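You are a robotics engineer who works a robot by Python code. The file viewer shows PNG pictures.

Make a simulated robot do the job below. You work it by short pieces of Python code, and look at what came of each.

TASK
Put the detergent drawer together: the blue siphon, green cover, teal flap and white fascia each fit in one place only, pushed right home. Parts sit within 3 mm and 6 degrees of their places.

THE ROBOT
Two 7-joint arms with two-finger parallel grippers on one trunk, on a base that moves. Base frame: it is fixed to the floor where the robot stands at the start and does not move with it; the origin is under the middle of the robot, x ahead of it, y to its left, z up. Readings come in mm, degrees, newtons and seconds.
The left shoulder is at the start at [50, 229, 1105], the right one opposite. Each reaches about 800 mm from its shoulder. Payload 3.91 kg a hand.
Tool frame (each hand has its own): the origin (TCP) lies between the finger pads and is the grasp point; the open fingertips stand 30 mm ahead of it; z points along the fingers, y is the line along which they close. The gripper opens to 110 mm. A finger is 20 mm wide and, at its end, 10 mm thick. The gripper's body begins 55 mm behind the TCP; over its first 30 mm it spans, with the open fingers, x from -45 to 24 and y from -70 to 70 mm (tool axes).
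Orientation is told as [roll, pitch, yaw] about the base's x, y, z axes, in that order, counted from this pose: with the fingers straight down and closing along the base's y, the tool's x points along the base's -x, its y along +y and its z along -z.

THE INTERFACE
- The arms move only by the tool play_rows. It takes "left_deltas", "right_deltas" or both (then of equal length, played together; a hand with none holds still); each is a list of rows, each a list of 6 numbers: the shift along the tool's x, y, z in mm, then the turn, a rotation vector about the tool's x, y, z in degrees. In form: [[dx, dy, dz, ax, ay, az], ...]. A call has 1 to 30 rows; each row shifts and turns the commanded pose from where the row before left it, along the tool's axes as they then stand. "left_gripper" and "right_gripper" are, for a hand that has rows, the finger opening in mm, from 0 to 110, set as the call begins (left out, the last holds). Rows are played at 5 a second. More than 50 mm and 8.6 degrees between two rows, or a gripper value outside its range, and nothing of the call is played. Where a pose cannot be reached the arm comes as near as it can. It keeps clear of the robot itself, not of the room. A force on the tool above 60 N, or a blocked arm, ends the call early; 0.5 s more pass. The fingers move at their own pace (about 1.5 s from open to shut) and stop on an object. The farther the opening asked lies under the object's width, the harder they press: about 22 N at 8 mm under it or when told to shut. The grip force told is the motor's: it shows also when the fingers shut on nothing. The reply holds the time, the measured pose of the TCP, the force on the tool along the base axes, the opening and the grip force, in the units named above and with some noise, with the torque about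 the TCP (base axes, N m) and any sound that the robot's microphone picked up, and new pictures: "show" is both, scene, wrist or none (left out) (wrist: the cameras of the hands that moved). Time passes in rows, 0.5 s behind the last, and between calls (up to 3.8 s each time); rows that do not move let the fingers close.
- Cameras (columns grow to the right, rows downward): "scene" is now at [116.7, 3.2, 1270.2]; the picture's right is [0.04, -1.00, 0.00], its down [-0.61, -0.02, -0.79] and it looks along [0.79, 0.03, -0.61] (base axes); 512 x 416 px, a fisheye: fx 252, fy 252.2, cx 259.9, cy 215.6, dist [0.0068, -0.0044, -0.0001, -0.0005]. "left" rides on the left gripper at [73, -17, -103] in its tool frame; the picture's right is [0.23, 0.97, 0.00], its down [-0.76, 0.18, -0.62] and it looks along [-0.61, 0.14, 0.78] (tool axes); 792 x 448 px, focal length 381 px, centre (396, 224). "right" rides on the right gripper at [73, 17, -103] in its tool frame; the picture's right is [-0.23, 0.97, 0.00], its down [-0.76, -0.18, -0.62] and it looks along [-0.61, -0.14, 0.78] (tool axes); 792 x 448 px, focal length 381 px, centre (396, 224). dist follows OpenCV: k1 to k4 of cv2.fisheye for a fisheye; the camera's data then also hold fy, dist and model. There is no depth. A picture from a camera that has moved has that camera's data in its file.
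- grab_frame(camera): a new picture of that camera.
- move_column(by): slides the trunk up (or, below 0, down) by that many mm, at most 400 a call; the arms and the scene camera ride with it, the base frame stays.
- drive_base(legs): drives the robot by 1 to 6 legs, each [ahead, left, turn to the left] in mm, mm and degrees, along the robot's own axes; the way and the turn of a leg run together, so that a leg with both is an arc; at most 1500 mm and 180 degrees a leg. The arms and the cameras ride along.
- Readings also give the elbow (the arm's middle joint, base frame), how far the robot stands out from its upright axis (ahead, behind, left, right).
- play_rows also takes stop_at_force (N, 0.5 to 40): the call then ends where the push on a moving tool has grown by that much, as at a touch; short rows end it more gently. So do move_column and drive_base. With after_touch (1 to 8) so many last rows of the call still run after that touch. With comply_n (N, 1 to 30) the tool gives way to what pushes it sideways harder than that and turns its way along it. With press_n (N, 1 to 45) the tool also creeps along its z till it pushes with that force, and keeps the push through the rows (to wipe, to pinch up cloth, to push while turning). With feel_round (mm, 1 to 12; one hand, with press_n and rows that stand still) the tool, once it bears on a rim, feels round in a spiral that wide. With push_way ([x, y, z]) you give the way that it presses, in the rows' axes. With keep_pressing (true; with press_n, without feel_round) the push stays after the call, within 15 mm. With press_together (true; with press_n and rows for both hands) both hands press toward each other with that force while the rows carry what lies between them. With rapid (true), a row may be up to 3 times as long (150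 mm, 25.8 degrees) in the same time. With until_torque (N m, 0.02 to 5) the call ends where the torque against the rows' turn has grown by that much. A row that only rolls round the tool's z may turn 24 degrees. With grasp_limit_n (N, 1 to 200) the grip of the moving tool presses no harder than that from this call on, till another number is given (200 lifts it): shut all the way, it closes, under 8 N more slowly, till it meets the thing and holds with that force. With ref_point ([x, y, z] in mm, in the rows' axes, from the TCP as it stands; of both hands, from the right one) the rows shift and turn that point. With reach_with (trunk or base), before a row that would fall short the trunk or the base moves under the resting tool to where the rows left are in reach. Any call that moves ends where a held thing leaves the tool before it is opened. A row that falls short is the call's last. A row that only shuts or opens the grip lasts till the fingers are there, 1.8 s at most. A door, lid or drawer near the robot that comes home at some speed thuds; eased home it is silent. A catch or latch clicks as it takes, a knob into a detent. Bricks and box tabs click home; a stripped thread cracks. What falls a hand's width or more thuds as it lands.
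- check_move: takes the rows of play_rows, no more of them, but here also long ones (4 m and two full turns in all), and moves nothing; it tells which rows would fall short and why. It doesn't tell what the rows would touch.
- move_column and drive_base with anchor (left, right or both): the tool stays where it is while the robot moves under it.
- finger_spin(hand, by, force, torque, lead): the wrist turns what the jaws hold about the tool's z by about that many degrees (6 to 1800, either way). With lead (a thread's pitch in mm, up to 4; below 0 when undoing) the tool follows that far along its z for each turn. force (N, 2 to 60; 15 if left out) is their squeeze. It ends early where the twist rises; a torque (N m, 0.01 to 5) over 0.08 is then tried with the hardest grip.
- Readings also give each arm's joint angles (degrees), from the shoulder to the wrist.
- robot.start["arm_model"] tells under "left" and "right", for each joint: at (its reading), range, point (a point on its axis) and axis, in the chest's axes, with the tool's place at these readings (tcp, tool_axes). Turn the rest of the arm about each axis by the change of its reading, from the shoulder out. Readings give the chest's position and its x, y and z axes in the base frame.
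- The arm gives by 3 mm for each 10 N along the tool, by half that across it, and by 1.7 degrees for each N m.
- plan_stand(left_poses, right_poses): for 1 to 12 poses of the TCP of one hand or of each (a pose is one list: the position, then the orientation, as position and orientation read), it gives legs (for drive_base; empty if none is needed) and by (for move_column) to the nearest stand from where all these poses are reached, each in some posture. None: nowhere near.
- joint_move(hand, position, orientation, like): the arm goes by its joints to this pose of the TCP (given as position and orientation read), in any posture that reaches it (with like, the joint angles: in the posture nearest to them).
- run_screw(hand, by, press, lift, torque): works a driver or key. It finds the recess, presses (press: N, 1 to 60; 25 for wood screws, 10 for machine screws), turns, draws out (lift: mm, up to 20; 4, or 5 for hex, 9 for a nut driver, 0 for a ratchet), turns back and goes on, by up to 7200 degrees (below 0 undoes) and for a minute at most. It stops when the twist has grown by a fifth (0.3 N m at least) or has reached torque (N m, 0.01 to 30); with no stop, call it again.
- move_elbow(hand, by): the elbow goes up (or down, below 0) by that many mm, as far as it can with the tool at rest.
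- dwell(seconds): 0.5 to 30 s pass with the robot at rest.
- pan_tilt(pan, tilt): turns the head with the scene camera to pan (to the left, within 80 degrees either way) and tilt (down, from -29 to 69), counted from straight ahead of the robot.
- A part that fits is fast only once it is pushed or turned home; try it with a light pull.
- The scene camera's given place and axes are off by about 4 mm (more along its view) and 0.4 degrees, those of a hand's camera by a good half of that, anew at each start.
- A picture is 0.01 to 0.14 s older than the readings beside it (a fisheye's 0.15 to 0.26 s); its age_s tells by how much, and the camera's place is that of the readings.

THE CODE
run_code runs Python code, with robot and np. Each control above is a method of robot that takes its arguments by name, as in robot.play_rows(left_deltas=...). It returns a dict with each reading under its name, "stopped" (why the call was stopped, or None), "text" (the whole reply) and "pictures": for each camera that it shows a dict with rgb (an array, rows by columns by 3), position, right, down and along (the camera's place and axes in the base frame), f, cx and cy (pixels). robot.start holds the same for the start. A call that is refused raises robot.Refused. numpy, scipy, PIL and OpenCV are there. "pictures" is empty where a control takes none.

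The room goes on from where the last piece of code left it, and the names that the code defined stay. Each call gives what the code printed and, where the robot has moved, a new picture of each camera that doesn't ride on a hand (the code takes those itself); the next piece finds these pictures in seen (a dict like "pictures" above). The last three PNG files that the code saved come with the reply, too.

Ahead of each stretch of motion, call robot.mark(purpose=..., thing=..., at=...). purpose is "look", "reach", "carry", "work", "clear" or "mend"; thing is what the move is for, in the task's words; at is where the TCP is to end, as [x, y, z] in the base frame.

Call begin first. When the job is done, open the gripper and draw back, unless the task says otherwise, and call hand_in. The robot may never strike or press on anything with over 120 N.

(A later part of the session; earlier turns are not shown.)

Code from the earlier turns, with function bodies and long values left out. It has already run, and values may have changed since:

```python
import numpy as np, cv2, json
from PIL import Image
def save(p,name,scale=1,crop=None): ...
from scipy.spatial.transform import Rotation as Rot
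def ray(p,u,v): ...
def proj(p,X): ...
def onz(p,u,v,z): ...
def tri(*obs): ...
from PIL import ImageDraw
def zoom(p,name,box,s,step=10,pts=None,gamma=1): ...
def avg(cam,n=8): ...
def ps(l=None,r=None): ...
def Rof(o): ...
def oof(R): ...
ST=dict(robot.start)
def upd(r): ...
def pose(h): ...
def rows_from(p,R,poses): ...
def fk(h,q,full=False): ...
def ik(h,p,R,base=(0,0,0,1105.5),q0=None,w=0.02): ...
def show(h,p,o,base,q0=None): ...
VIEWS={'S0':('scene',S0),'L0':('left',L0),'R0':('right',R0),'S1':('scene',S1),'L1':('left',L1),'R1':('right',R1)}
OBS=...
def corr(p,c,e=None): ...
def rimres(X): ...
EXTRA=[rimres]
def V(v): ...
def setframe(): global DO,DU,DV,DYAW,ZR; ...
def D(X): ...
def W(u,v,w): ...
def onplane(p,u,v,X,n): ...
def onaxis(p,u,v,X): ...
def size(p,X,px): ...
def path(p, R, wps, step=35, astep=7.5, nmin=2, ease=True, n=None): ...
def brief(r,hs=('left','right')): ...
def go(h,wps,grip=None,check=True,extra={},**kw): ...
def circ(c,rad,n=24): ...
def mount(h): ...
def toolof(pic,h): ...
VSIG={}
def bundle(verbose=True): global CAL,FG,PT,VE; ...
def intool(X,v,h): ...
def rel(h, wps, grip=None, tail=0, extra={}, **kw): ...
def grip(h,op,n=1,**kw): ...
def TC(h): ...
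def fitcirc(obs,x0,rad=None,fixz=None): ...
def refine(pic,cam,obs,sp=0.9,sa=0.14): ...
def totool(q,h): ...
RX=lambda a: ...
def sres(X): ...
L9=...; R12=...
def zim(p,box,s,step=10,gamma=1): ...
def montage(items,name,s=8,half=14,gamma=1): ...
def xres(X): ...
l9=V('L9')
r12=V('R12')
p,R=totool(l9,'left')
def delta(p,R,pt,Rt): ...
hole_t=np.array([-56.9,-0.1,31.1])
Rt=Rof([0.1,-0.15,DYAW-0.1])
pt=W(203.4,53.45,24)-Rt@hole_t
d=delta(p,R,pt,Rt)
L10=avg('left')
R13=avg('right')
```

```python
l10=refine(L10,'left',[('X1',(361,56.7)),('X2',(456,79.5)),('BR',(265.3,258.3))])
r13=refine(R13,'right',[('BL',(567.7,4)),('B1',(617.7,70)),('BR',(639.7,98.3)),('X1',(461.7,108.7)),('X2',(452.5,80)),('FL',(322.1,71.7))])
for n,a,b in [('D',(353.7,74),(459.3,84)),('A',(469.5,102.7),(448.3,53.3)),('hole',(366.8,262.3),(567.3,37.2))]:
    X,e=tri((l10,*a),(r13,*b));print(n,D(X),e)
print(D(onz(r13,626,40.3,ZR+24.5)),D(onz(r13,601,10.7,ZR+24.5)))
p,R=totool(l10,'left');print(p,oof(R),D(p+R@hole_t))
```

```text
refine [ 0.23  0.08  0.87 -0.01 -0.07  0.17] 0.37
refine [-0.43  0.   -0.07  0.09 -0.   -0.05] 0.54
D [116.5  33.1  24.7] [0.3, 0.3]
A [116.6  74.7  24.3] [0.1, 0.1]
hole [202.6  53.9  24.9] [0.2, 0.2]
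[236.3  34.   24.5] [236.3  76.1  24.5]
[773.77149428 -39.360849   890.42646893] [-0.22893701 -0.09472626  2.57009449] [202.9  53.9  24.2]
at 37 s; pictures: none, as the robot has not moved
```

```python
robot.mark(purpose='work',thing='green cover',at=[774.4,-39.8,868.5])
dn=R.T@np.array([0,0,-1.])
rows=[list(dn*2+[-0.6,-0.4,0])+[0,0,0]]+[list(dn*2.5)+[0,0,0]]*7+[list(dn*1.5)+[0,0,0]]*8
r=upd(robot.play_rows(left_deltas=[[float(x) for x in a] for a in rows],stop_at_force=10));brief(r,['left'])
L11=avg('left',4);R14=avg('right',4)
zim(L11,(300,30,540,290),4,10,1.3).save('a.png')
zim(R14,(440,0,650,125),6.5,10,1.3).save('b.png')
```

```text
t 40.5 stopped stopped in row 14 (left hand): the force on the tool changed by as much as was asked; the commanded pose now lies on the row's line, as far along as the tool got
left [774.8, -39.4, 869.2] [-0.4, -0.1, 2.7] F [-2.9, -2.3, 1.1] T [-0.01, 0.08, -0.03] open 28.8 22.6 q [  85.    2.  -91.   65.  -94.   87. -114.]
  > left joints allow a turn about the tool's z of: [50.0, -290.0]
  > heard: snap
  > stopped in row 14 (left hand): the force on the tool changed by as much as was asked; the commanded pose now lies on the row's line, as far along as the tool got
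at 40 s; pictures: scene, a.png, b.png
```

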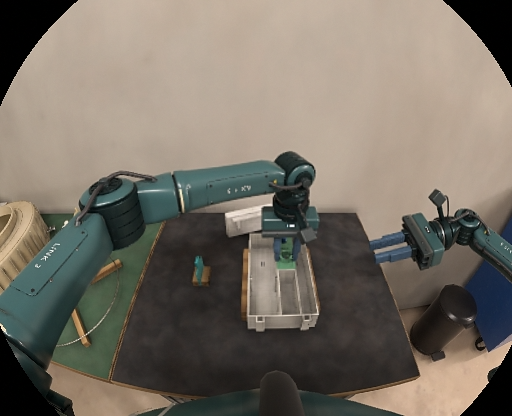

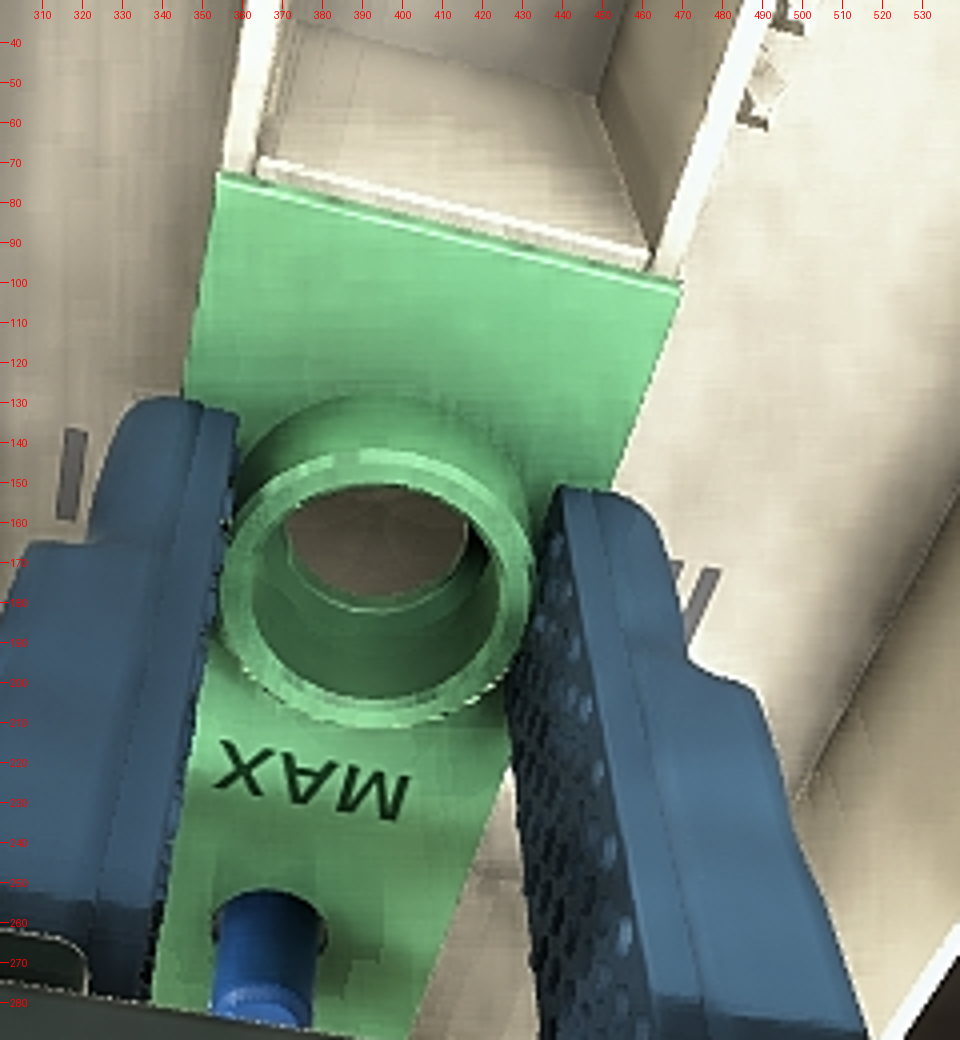

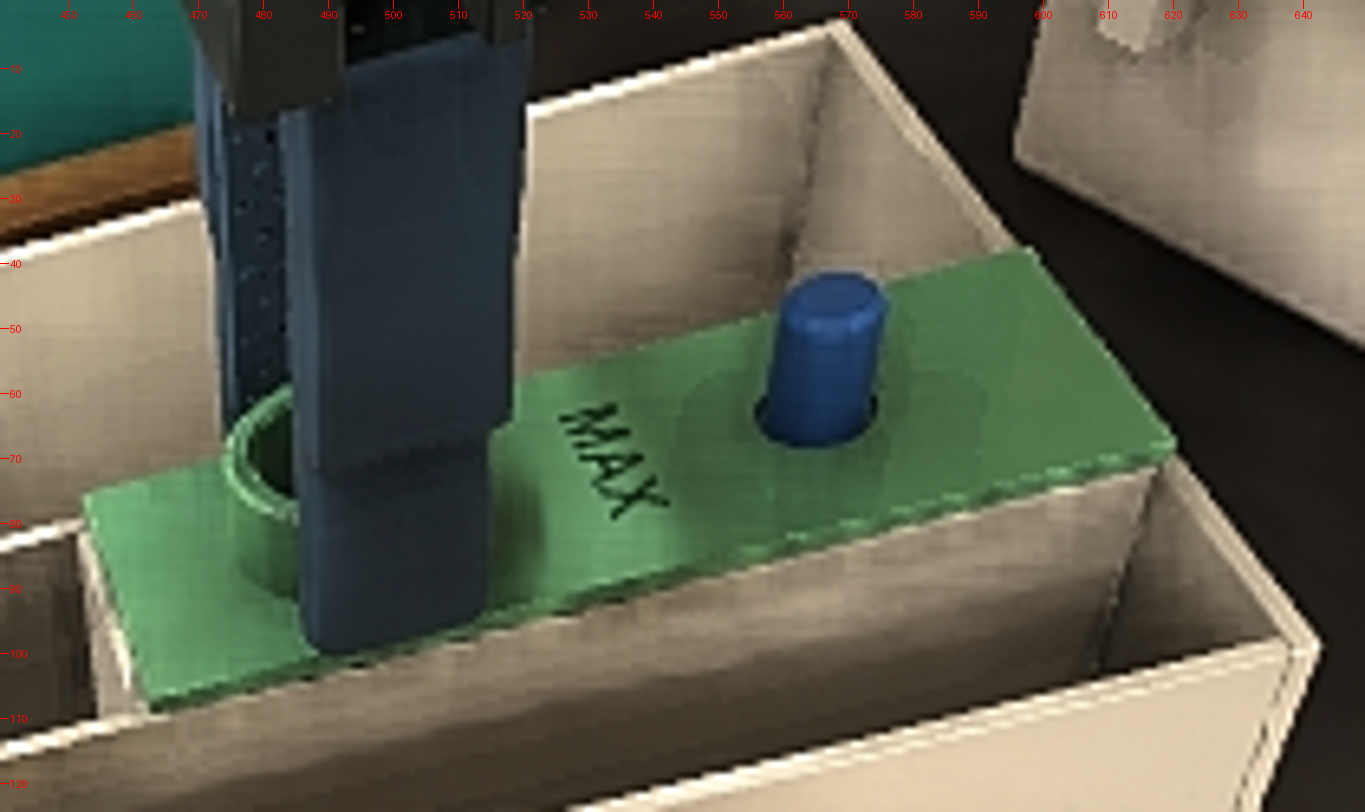

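```python
robot.mark(purpose='work',thing='green cover',at=[774.8,-39.4,869.2])
r=upd(robot.play_rows(left_deltas=[[0,0,-1.5,0,0,0]]*2+[[0.]*6]*3));brief(r,['left'])
l9=V('L9');r7=V('R7')
print('left ribs, inner face')
for v in [131,132]:
  print(v,[D(onplane(l9,*uv,W(0,v,0),DV)).tolist() for uv in[(567.7,15.5),(563.5,24.3),(560.3,32),(556.5,39.3),(602,46.3),(607,37),(596.3,55.7),(592,64.5)]])
print('wall',[D(onplane(l9,*uv,W(0,135.9,0),DV)).tolist() for uv in[(576.3,18),(616.3,39),(613,46.3),(606.3,57.7),(603,65)]])
print('right ribs wall',[D(onplane(r7,*uv,W(0,74.1,0),DV)).tolist() for uv in[(174.5,108),(188,104.3),(226,75),(195,104)]])
print('right ribs face',[D(onplane(r7,*uv,W(0,78.6,0),DV)).tolist() for uv in[(171,101.5),(184,97.7),(222.5,68),(211,72.5),(216,69.5),(205,73)]])
n=PT['pF']-PT['pN'];n/=np.linalg.norm(n);nn=np.array([-n[1],n[0],0]);print(n)
print([onplane(l9,*uv,PT['pN']-1.5*nn,nn).round(1).tolist() for uv in[(716,105.5),(772.5,136),(696,220.3),(657.5,184.3),(709,112)]])
```

```text
t 41.5 stopped None
left [774.3, -38.2, 872.3] [-0.4, 0.0, 2.8] F [-1.3, -2.1, -1.4] T [-0.07, 0.08, 0.01] open 28.8 22.0 q [  85.    2.  -91.   65.  -94.   87. -114.]
  > left joints allow a turn about the tool's z of: [50.0, -290.0]
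  > heard: pop
left ribs, inner face
131 [[92.6, 131.0, -50.7], [96.9, 131.0, -50.8], [100.6, 131.0, -50.4], [104.4, 131.0, -50.9], [96.6, 131.0, -4.4], [92.8, 131.0, -4.4], [100.7, 131.0, -4.9], [104.4, 131.0, -4.6]]
132 [[92.8, 132.0, -53.0], [97.1, 132.0, -53.1], [100.8, 132.0, -52.7], [104.7, 132.0, -53.2], [96.8, 132.0, -6.2], [93.0, 132.0, -6.2], [100.9, 132.0, -6.7], [104.7, 132.0, -6.4]]
wall [[92.6, 135.9, -50.5], [92.7, 135.9, -5.4], [95.6, 135.9, -4.9], [100.4, 135.9, -5.2], [103.4, 135.9, -4.6]]
right ribs wall [[89.8, 74.1, -9.1], [97.8, 74.1, -9.5], [102.7, 74.1, -56.1], [103.3, 74.1, -6.5]]
right ribs face [[92.7, 78.6, -5.2], [99.9, 78.6, -6.0], [103.0, 78.6, -55.5], [96.8, 78.6, -51.3], [98.2, 78.6, -56.3], [91.3, 78.6, -54.7]]
[0.99908759 0.04234601 0.00554983]
[[737.1, 164.0, 766.5], [736.6, 164.0, 812.6], [796.6, 166.5, 813.3], [797.4, 166.6, 768.9], [742.2, 164.2, 765.2]]
at 42 s; pictures: scene
```

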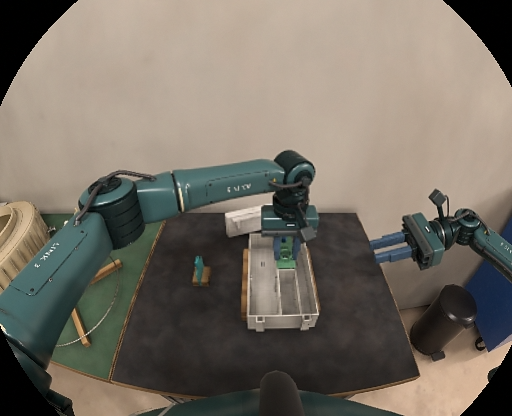

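```python
L12=avg('left',4);R15=avg('right',4)
zim(L12,(300,30,540,290),4,10,1.3).save('a.png')
zim(R15,(440,0,650,125),6.5,10,1.3).save('b.png')
print(toolof(L11,'left')[0],toolof(L12,'left')[0])
```

```text
[774.34692061 -39.85872076 869.23703739] [773.56757988 -40.15442901 874.00318705]
at 42 s; pictures: a.png, b.png
```

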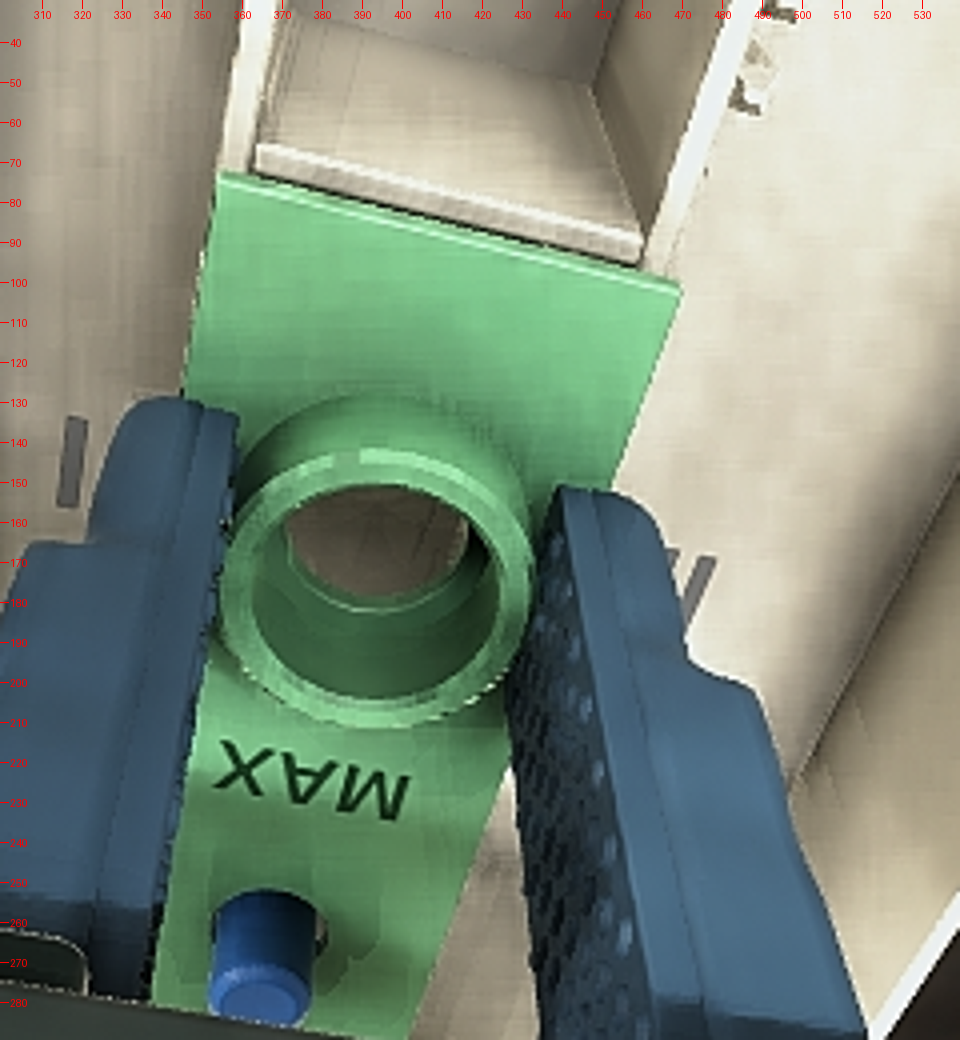

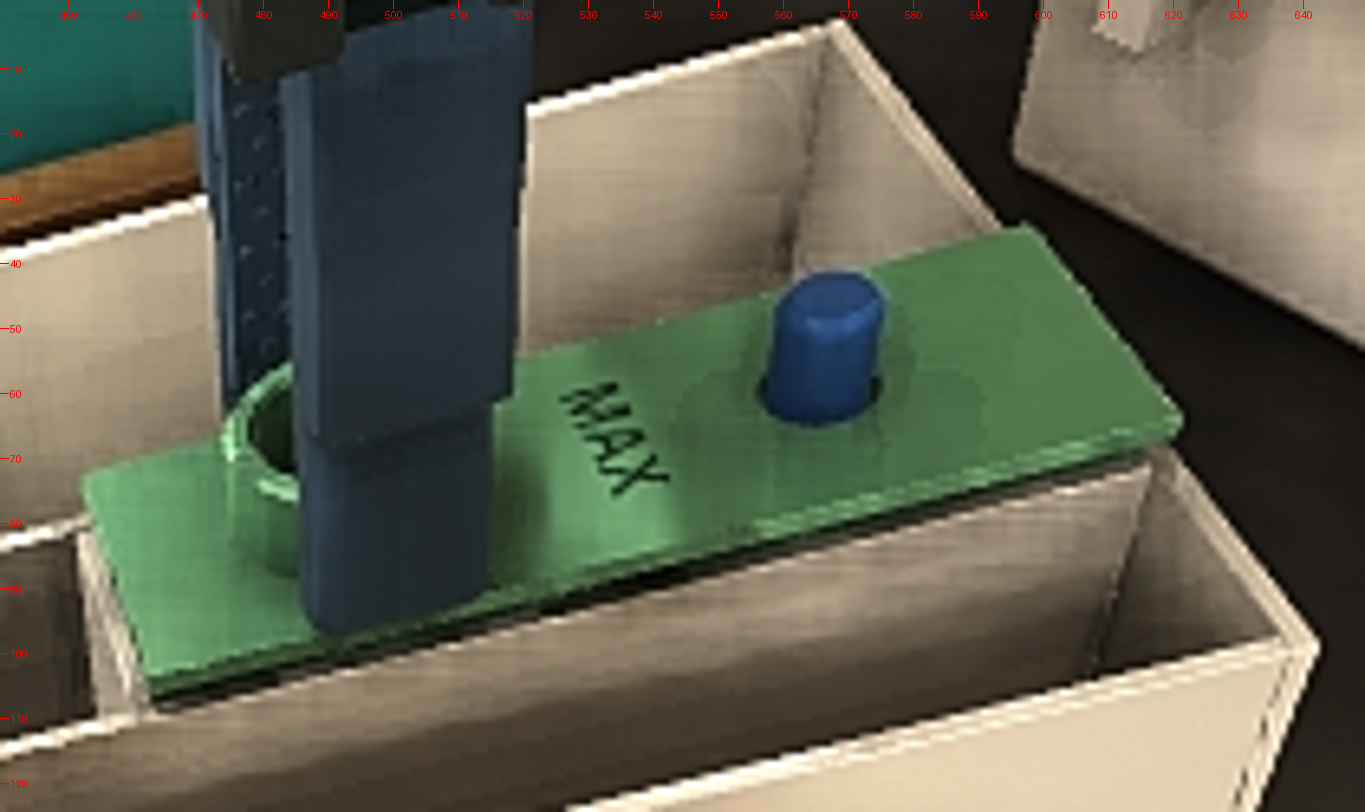

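```python
robot.mark(purpose='mend',thing='green cover',at=[774.5,-39.8,869])
rows=[[0.2,-0.3,-4,0,0,0],[0.1,-0.2,-4,0,0,0],[0,0,-2,0,0,0],[0,0,0,0,0,0]]
r=upd(robot.play_rows(left_deltas=rows));brief(r,['left'])
rows=[[0,0,3,0,0,0]]*4+[[0,0,1.5,0,0,0]]*10
r=upd(robot.play_rows(left_deltas=rows,stop_at_force=10));brief(r,['left'])
if r['left_position'][2]<871.5:
    robot.mark(purpose='work',thing='green cover',at=[774.5,-39.8,869])
    r=upd(robot.play_rows(left_deltas=[[0.]*6]*7,press_n=22));brief(r,['left'])
L13=avg('left',4);R16=avg('right',4)
zim(L13,(300,30,540,290),4,10,1.3).save('a.png')
zim(R16,(440,0,650,125),6.5,10,1.3).save('b.png')
```

```text
t 42.4 stopped None
left [774.4, -37.5, 881.9] [-0.2, -0.3, 2.7] F [0.5, -0.7, 0.6] T [-0.01, 0.0, 0.0] open 28.8 22.1 q [  86.    2.  -90.   66.  -93.   88. -114.]
  > left joints allow a turn about the tool's z of: [50.0, -290.0]
t 44.7 stopped stopped in row 9 (left hand): the force on the tool changed by as much as was asked; the commanded pose now lies on the row's line, as far along as the tool got
left [774.2, -38.8, 870.7] [-0.3, -0.2, 2.8] F [0.5, 0.2, 0.7] T [-0.03, 0.09, -0.01] open 28.8 21.6 q [  85.    2.  -91.   65.  -94.   86. -114.]
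  > left joints allow a turn about the tool's z of: [50.0, -290.0]
  > heard: snap
  > stopped in row 9 (left hand): the force on the tool changed by as much as was asked; the commanded pose now lies on the row's line, as far along as the tool got
t 46.3 stopped None
left [775.6, -38.8, 869.1] [-0.3, -0.5, 2.8] F [-0.9, 1.1, 20.8] T [0.09, 0.07, 0.01] open 28.8 21.8 q [  85.    2.  -91.   65.  -94.   86. -114.]
  > left joints allow a turn about the tool's z of: [50.0, -290.0]
at 46 s; pictures: scene, a.png, b.png
```

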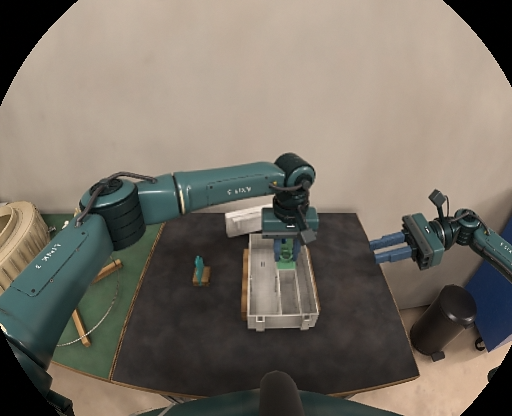

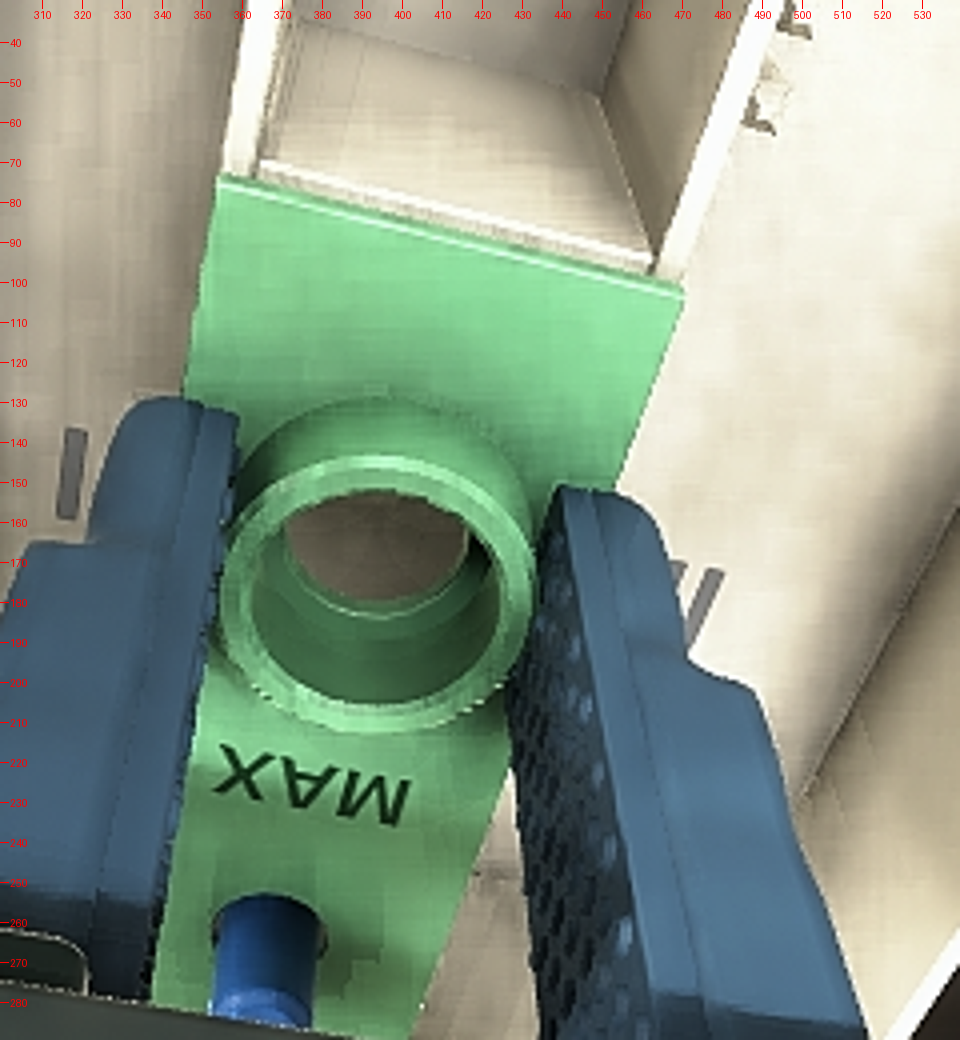

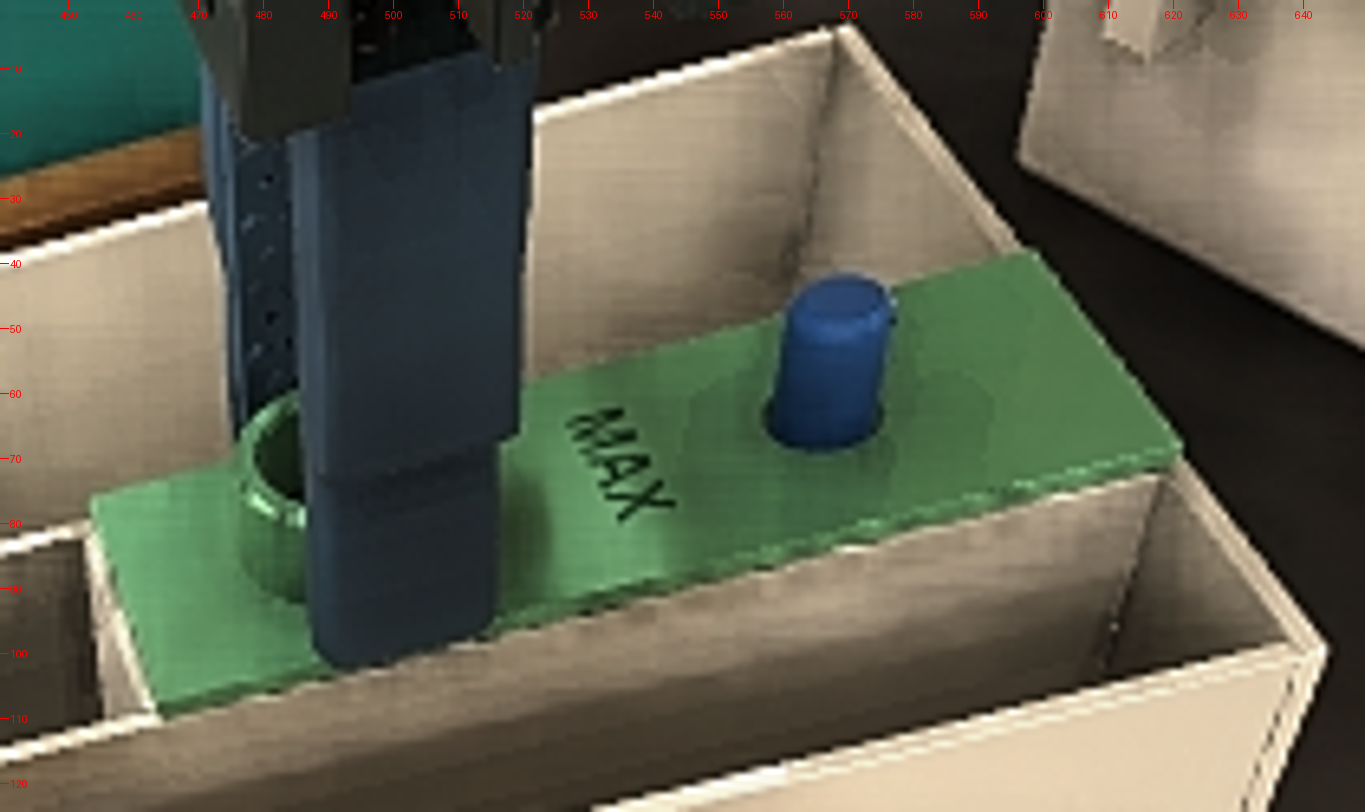

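```python
def lightpull(h,target=-3.0,k=2.6,maxn=5):
    fz=ST[h+'_ft_force'][2];z0=ST[h+'_position'][2]
    for i in range(maxn):
        d=max((fz-target)/k,0.4)
        p,R=pose(h);up=R.T@np.array([0,0,1.]);n=int(np.ceil(d/3))
        r=upd(robot.play_rows(**{h+'_deltas':[[float(x) for x in up*d/n]+[0,0,0]]*n+[[0.]*6]*2}))
        f=r[h+'_ft_force'][2];heard=[l for l in r['text'].split('\n') if 'heard' in l]
        print(round(d,1),r[h+'_position'],r[h+'_ft_force'],heard)
        if heard or f<target+0.9 or r[h+'_position'][2]>z0+2.8: break
        if fz-f>2: k=float(np.clip(1.15*(fz-f)/d,1.8,3.5))
        fz=f
    return r
r=lightpull('left',k=3.0)
```

```text
7.9 [775.7, -38.8, 869.1] [-1.0, 1.8, 8.1] []
6.0 [774.7, -39.7, 869.9] [0.1, -2.4, -1.1] ['heard: pop']
at 49 s; pictures: scene
```

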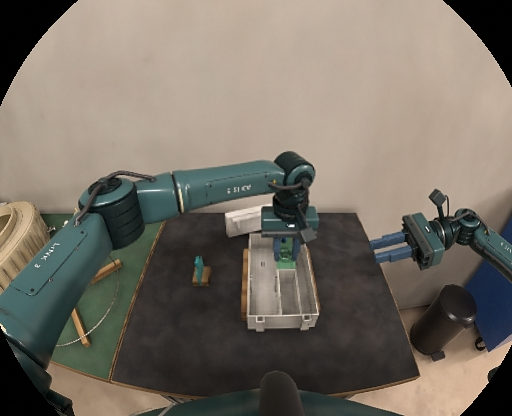

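```python
L14=avg('left',4);R17=avg('right',6)
print(r['text'])
zim(L14,(300,30,540,290),4,10,1.3).save('a.png')
zim(R17,(440,0,650,125),6.5,10,1.3).save('b.png')
def shift(a,b,box):
    g=lambda p:cv2.cvtColor(p['rgb'],cv2.COLOR_RGB2GRAY)[box[1]:box[3],box[0]:box[2]].astype(np.float32)
    M=np.eye(2,3,dtype=np.float32)
    cc,M=cv2.findTransformECC(g(a),g(b),M,cv2.MOTION_TRANSLATION,(3,100,1e-5),None,3);return M[:,2].round(2)
for nm,q in [('R14',R14),('R15',R15),('R16',R16),('R17',R17)]:
    print(nm,'drawer back',shift(R13,q,(600,85,655,160)),'front',shift(R13,q,(300,60,360,140)),'cradle',shift(R13,q,(560,150,620,200)),'fascia',shift(R13,q,(690,60,760,100)))
```

```text
time: 48.5
left_position: [774.7, -39.7, 869.9]
left_orientation: [-0.4, -0.2, 2.8]
left_ft_force: [0.1, -2.4, -1.1]
left_mean force: [-0.33, -1.89, -0.44]
left_torque: [-0.07, 0.01, -0.02]
left_opening: 28.8
left_gripper_force: 21.6
left_joint angles: [85.2, 2.3, -91.1, 65.6, -93.8, 86.5, -113.8]
left_elbow: [622.7, 221.2, 1076.8]
right_position: [700.4, -227.5, 945.5]
right_orientation: [0.1, 72.3, -89.8]
right_ft_force: [-0.2, 0.9, -0.4]
right_mean force: [-0.24, 0.23, 0.0]
right_torque: [0.01, 0.02, 0.04]
right_opening: 24.8
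right_gripper_force: 0.0
right_joint angles: [51.7, 68.5, -59.6, 95.5, -31.2, 66.0, -87.0]
right_elbow: [419.6, -510.6, 1035.0]
left joints allow a turn about the tool's z of: [50.0, -290.0]
trunk travel left (down, up): [-324.0, 179.0]
robot x, y, heading: [261.8, 2.3, -0.1]
stands out: [557.0, 295.0, 295.0, 576.0]
chest position: [262.1, -0.3, 1104.3]
chest axes: [[1.0, 0.0, -0.0001], [0.0, 1.0, 0.0002], [0.0001, -0.0002, 1.0]]
head pan, tilt: [2.1, 37.8]
heard: pop
R14 drawer back [0.21 0.06] front [0.31 0.09] cradle [0.16 0.08] fascia [0.02 0.15]
R15 drawer back [-0.1  -0.06] front [ 0.05 -0.02] cradle [-0.15 -0.05] fascia [-0.22  0.02]
R16 drawer back [1.2 0.7] front [1.28 0.25] cradle [1.06 0.57] fascia [0.61 0.84]
R17 drawer back [-0.28  0.21] front [0.09 0.17] cradle [-0.19  0.1 ] fascia [-0.43  0.24]
at 49 s; pictures: a.png, b.png
```

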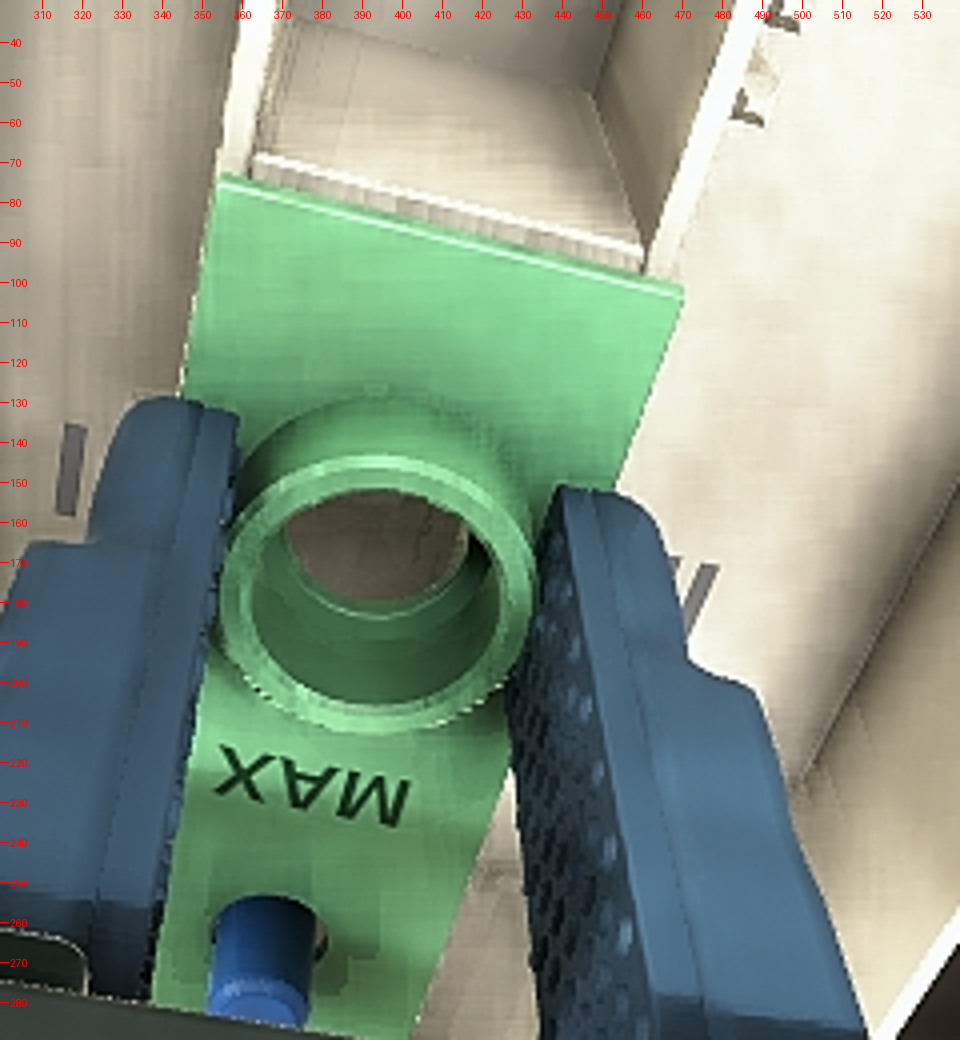

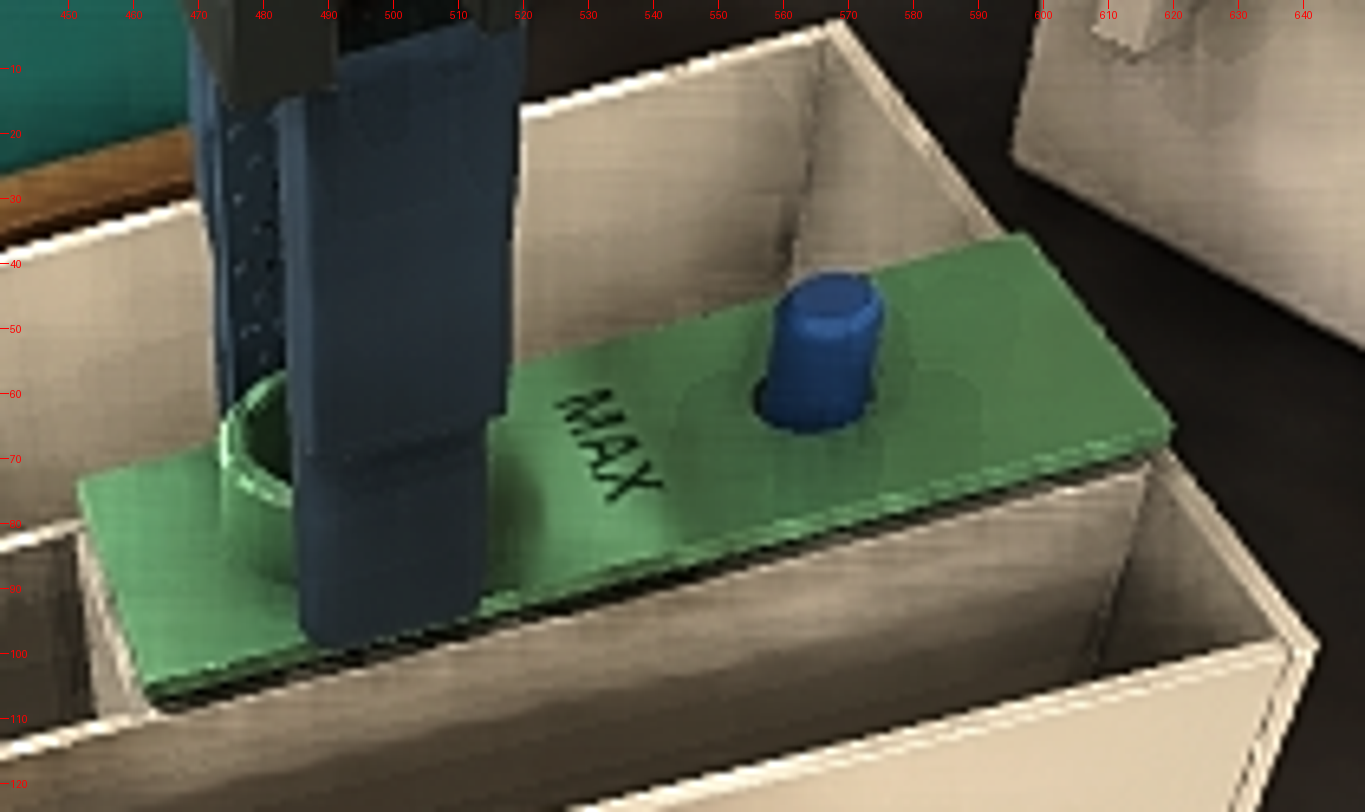

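```python
robot.mark(purpose='mend',thing='green cover',at=[774.5,-39.8,869])
rows=[[-0.1,-0.4,-4,0,0,0],[0,-0.4,-5,0,0,0],[0,0,-3,0,0,0]]
r=upd(robot.play_rows(left_deltas=rows));brief(r,['left'])
rows=[[0,0,3,0,0,0]]*4+[[0,0,1.5,0,0,0]]*12
r=upd(robot.play_rows(left_deltas=rows,stop_at_force=14));brief(r,['left'])
def finepull(h,target=-2.0,step=0.5,maxn=8):
    for i in range(maxn):
        p,R=pose(h);up=R.T@np.array([0,0,1.])
        r=upd(robot.play_rows(**{h+'_deltas':[[float(x) for x in up*step]+[0,0,0]]+[[0.]*6]*2}))
        f=r[h+'_mean force'];heard=[l for l in r['text'].split('\n') if 'heard' in l]
        print(r[h+'_position'],f,r[h+'_ft_force'],heard)
        if heard or f[2]<target+0.4: break
    return r
if 'snap' in r['text']:
    robot.mark(purpose='work',thing='green cover',at=[774.5,-39.8,869])
    r=finepull('left')
R18=avg('right',6);zim(R18,(440,0,650,125),6.5,10,1.3).save('b.png')
```

```text
t 49.4 stopped None
left [774.5, -39.9, 883.6] [-0.3, -0.2, 2.8] F [0.0, -0.6, 0.1] T [0.04, 0.04, 0.03] open 28.8 22.0 q [  86.    2.  -90.   66.  -93.   88. -114.]
  > left joints allow a turn about the tool's z of: [50.0, -290.0]
t 52.4 stopped stopped in row 12 (left hand): the force on the tool changed by as much as was asked; the commanded pose now lies on the row's line, as far along as the tool got
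left [774.7, -38.5, 868.7] [-0.3, -0.4, 2.7] F [0.0, 0.1, 1.7] T [0.04, 0.03, 0.02] open 28.8 21.8 q [  85.    2.  -91.   66.  -94.   86. -114.]
  > left joints allow a turn about the tool's z of: [50.0, -290.0]
  > heard: snap
  > stopped in row 12 (left hand): the force on the tool changed by as much as was asked; the commanded pose now lies on the row's line, as far along as the tool got
[774.7, -38.4, 868.7] [2.67, -0.56, -0.08] [3.4, -0.7, 0.1] []
[774.7, -38.4, 868.7] [3.3, -0.73, 0.74] [1.8, 0.1, 1.4] []
[774.7, -38.4, 868.8] [0.44, -0.07, -1.75] [0.4, -0.2, -2.2] []
at 55 s; pictures: scene, b.png
```

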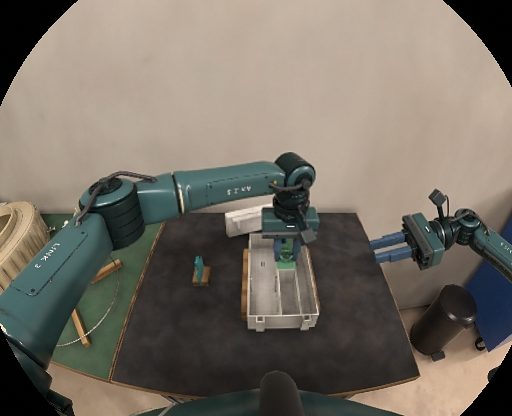

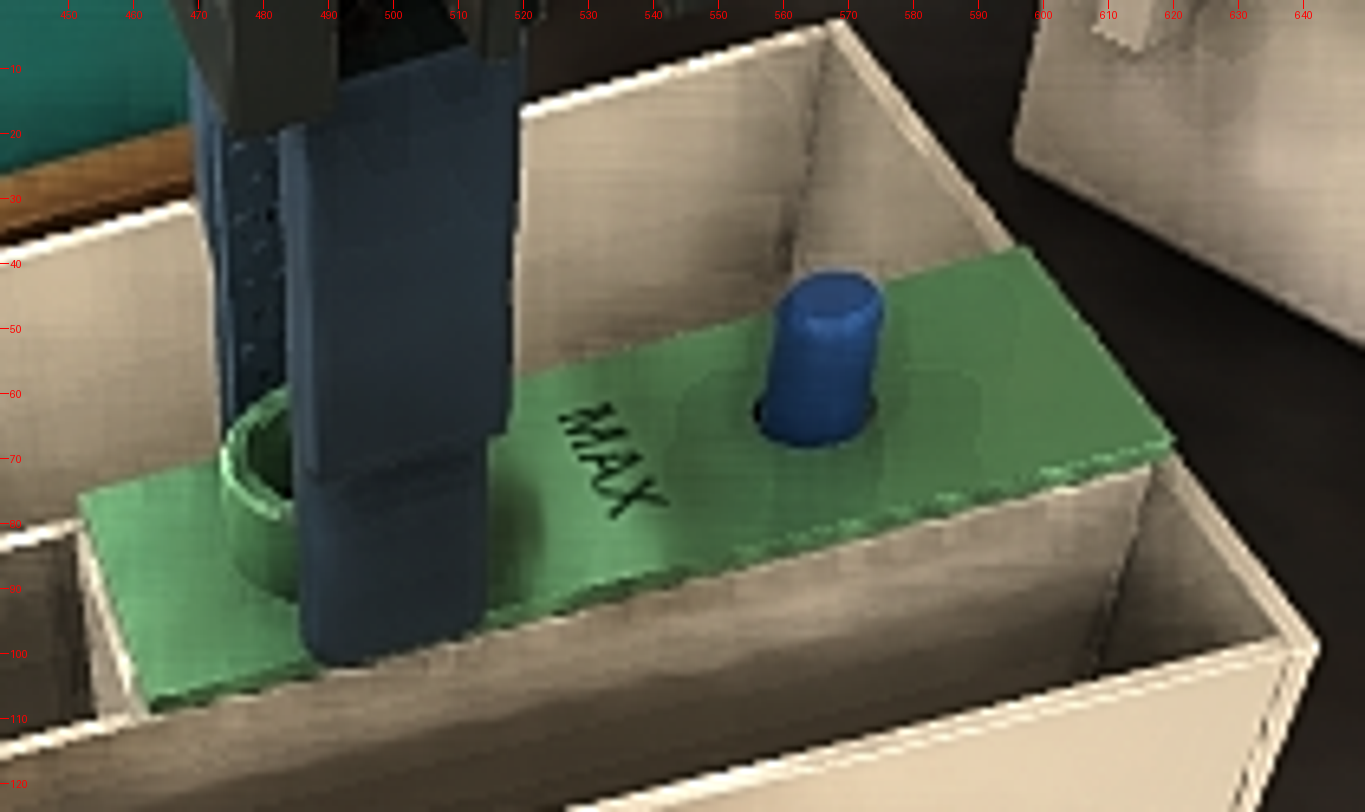

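```python
robot.mark(purpose='clear',thing='green cover',at=[774.5,-39,905])
r=upd(robot.play_rows(left_deltas=[[0,0,0.8,0,0,0],[0.]*6],left_gripper=42));brief(r,['left'])
if r['left_opening']>38 and 'pop' not in r['text']:
    FC=(PT['pN']+PT['pF'])/2;YF=np.degrees(np.arctan2(*(PT['pF']-PT['pN'])[[1,0]]));print(FC,YF)
    robot.mark(purpose='reach',thing='teal flap',at=[FC[0],FC[1],845])
    p,R=pose('left')
    go('left',[(p+[0,0,28],R),([772,20,912],[0,0,YF]),([767,140,905],[0,0,YF]),([FC[0],FC[1],880],[0,0,YF])],step=30)
    L15=avg('left');R19=avg('right');save(L15,'a.png',1.6);save(R19,'b.png',1.6)
```

```text
t 55.3 stopped None
left [774.8, -38.5, 868.9] [-0.3, -0.3, 2.2] F [0.2, -0.4, -0.1] T [-0.03, 0.02, 0.0] open 42.1 0.1 q [  85.    2.  -91.   66.  -94.   86. -114.]
  > left joints allow a turn about the tool's z of: [50.0, -290.0]
[766.56952181 166.74496315 813.12511493] 2.427010855247712
t 57.9 stopped None
left [765.1, 167.2, 878.4] [0.2, 0.1, 2.7] F [0.1, -0.5, 0.0] T [-0.04, 0.01, -0.01] open 42.1 0.1 q [  86.   36.  -90.   90.  -94.   88. -123.]
  > left joints allow a turn about the tool's z of: [40.0, -290.0]
at 58 s; pictures: scene, a.png, b.png
```

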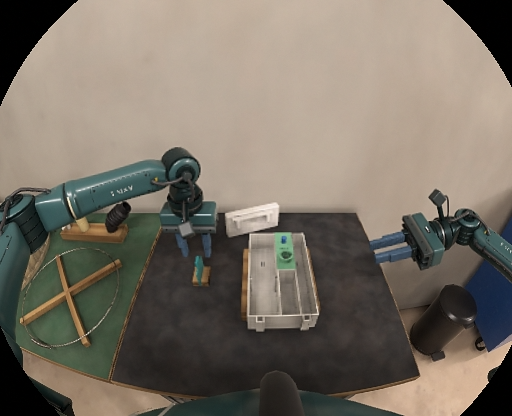

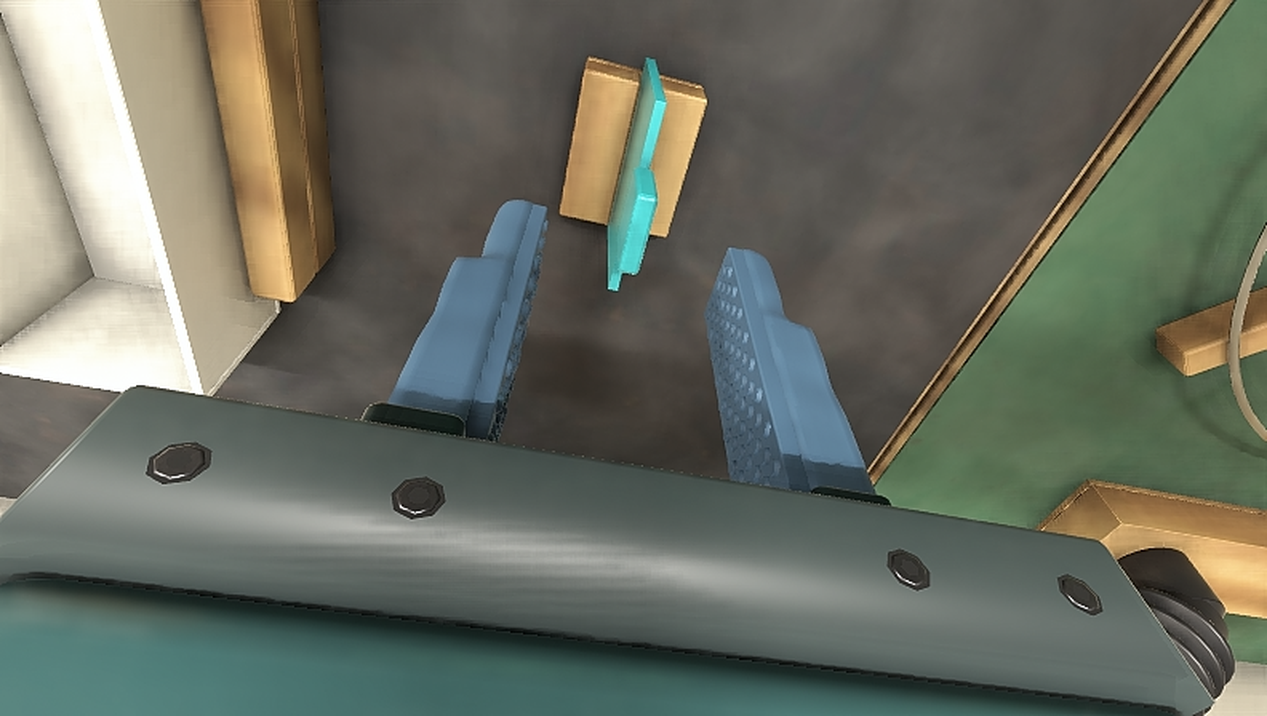

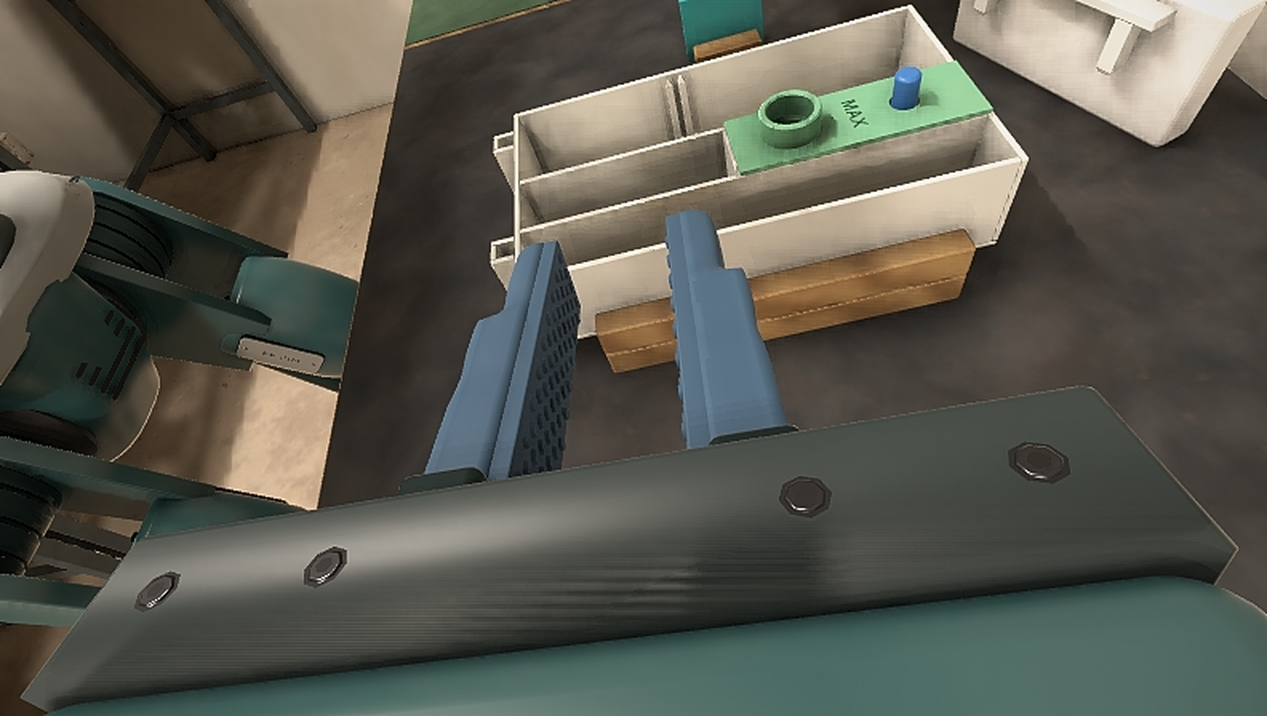

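```python
VIEWS['L15']=('left',L15);VSIG['L15']=1.8
l15=V('L15');print(proj(l15,[PT[k] for k in['pN','pF','tN','tF']]).round(1))
zim(L15,(345,25,450,190),7,5,1).save('a.png')
```

```text
[[413.2  64.5]
 [382.4 181. ]
 [403.6 125. ]
 [391.6 170.3]]
at 58 s; pictures: a.png
```

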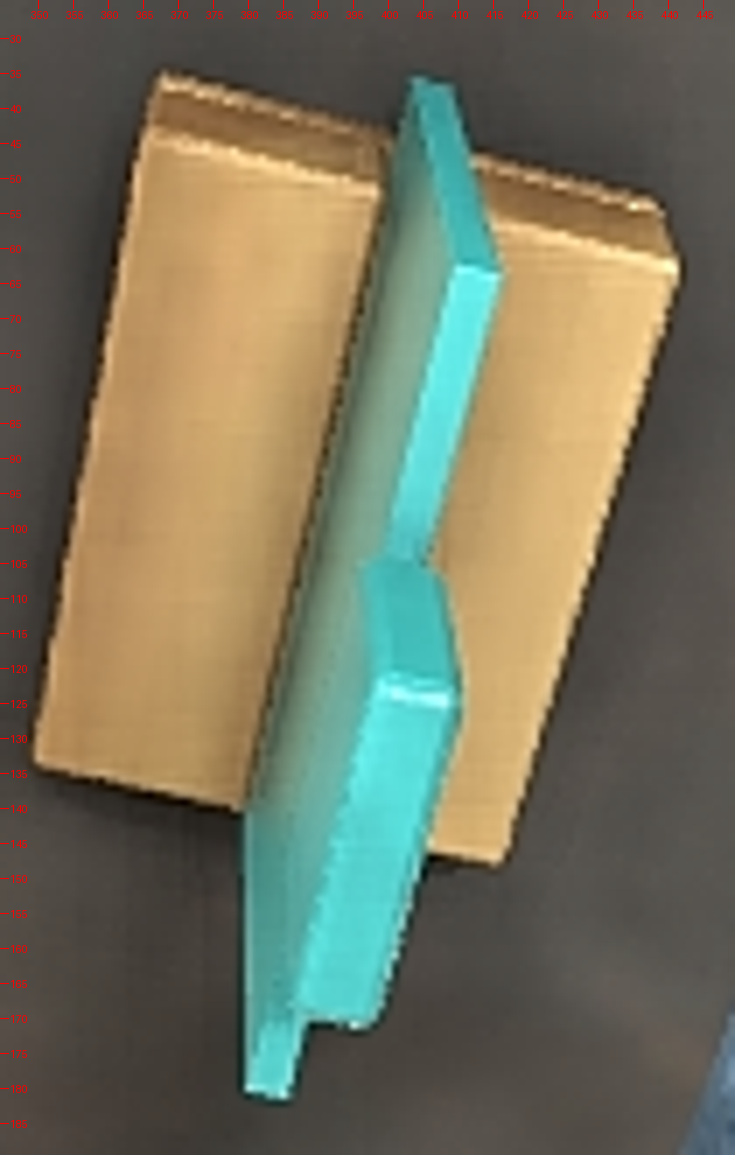

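```python
for n,uv in dict(pN=(412.7,62.8),pF=(382.7,181),tN=(404,123.3),tF=(392.3,170.7)).items(): OBS[n]['L15']=uv
OBS['pB']=dict(L15=(406.2,36),L9=(717,105.5),R1=(701.3,27))
bundle(False)
t={k:intool(PT[k],'L15','left') for k in['pN','pF','tN','tF','pB']};print({k:v.round(1) for k,v in t.items()},{k:PT[k].round(1) for k in t})
c=(t['pN']+t['pF'])/2;ct=(t['tN']+t['tF'])/2;dd=t['pN']-t['pF'];az=np.degrees(np.arctan2(dd[1],dd[0]));print(c,ct,az)
robot.mark(purpose='reach',thing='teal flap',at=[766.6,166.8,844.5])
rel('left',[([c[0],ct[1],15],[0,0,az]),([c[0],ct[1],c[2]-31.5],[0,0,az])],grip=22,step=12)
L16=avg('left',4);m=TC('left')
zoom(L16,'a.png',(330,30,480,260),5,10,proj(m,[[30,0,31.5],[-30,0,31.5],[11.5,0,11.8],[-11.5,0,11.8],[30,0,78]]))
```

```text
{'pN': array([28.5,  1.3, 66.2]), 'pF': array([-31.6,   1.4,  66.3]), 'tN': array([ 9.6,  1.9, 46.9]), 'tF': array([-13. ,   2.2,  46.8]), 'pB': array([ 28.5,  -0.4, 111.6])} {'pN': array([736.1, 164.9, 813.8]), 'pF': array([796.1, 168. , 813.8]), 'tN': array([755. , 166.4, 833.2]), 'tF': array([777.5, 167.9, 833.3]), 'pB': array([736.2, 163.4, 768.5])}
[-1.52916707  1.33126103 66.25300948] [-1.71521066  2.08372028 46.81868486] -0.08459014460073971
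t 59.4 stopped None
left [766.0, 167.8, 845.3] [0.2, 0.2, 2.7] F [0.3, -0.3, -0.3] T [0.02, -0.01, 0.0] open 21.8 0.1 q [  82.   36.  -92.   89.  -96.   84. -124.]
  > left joints allow a turn about the tool's z of: [40.0, -300.0]
at 59 s; pictures: scene, a.png
```

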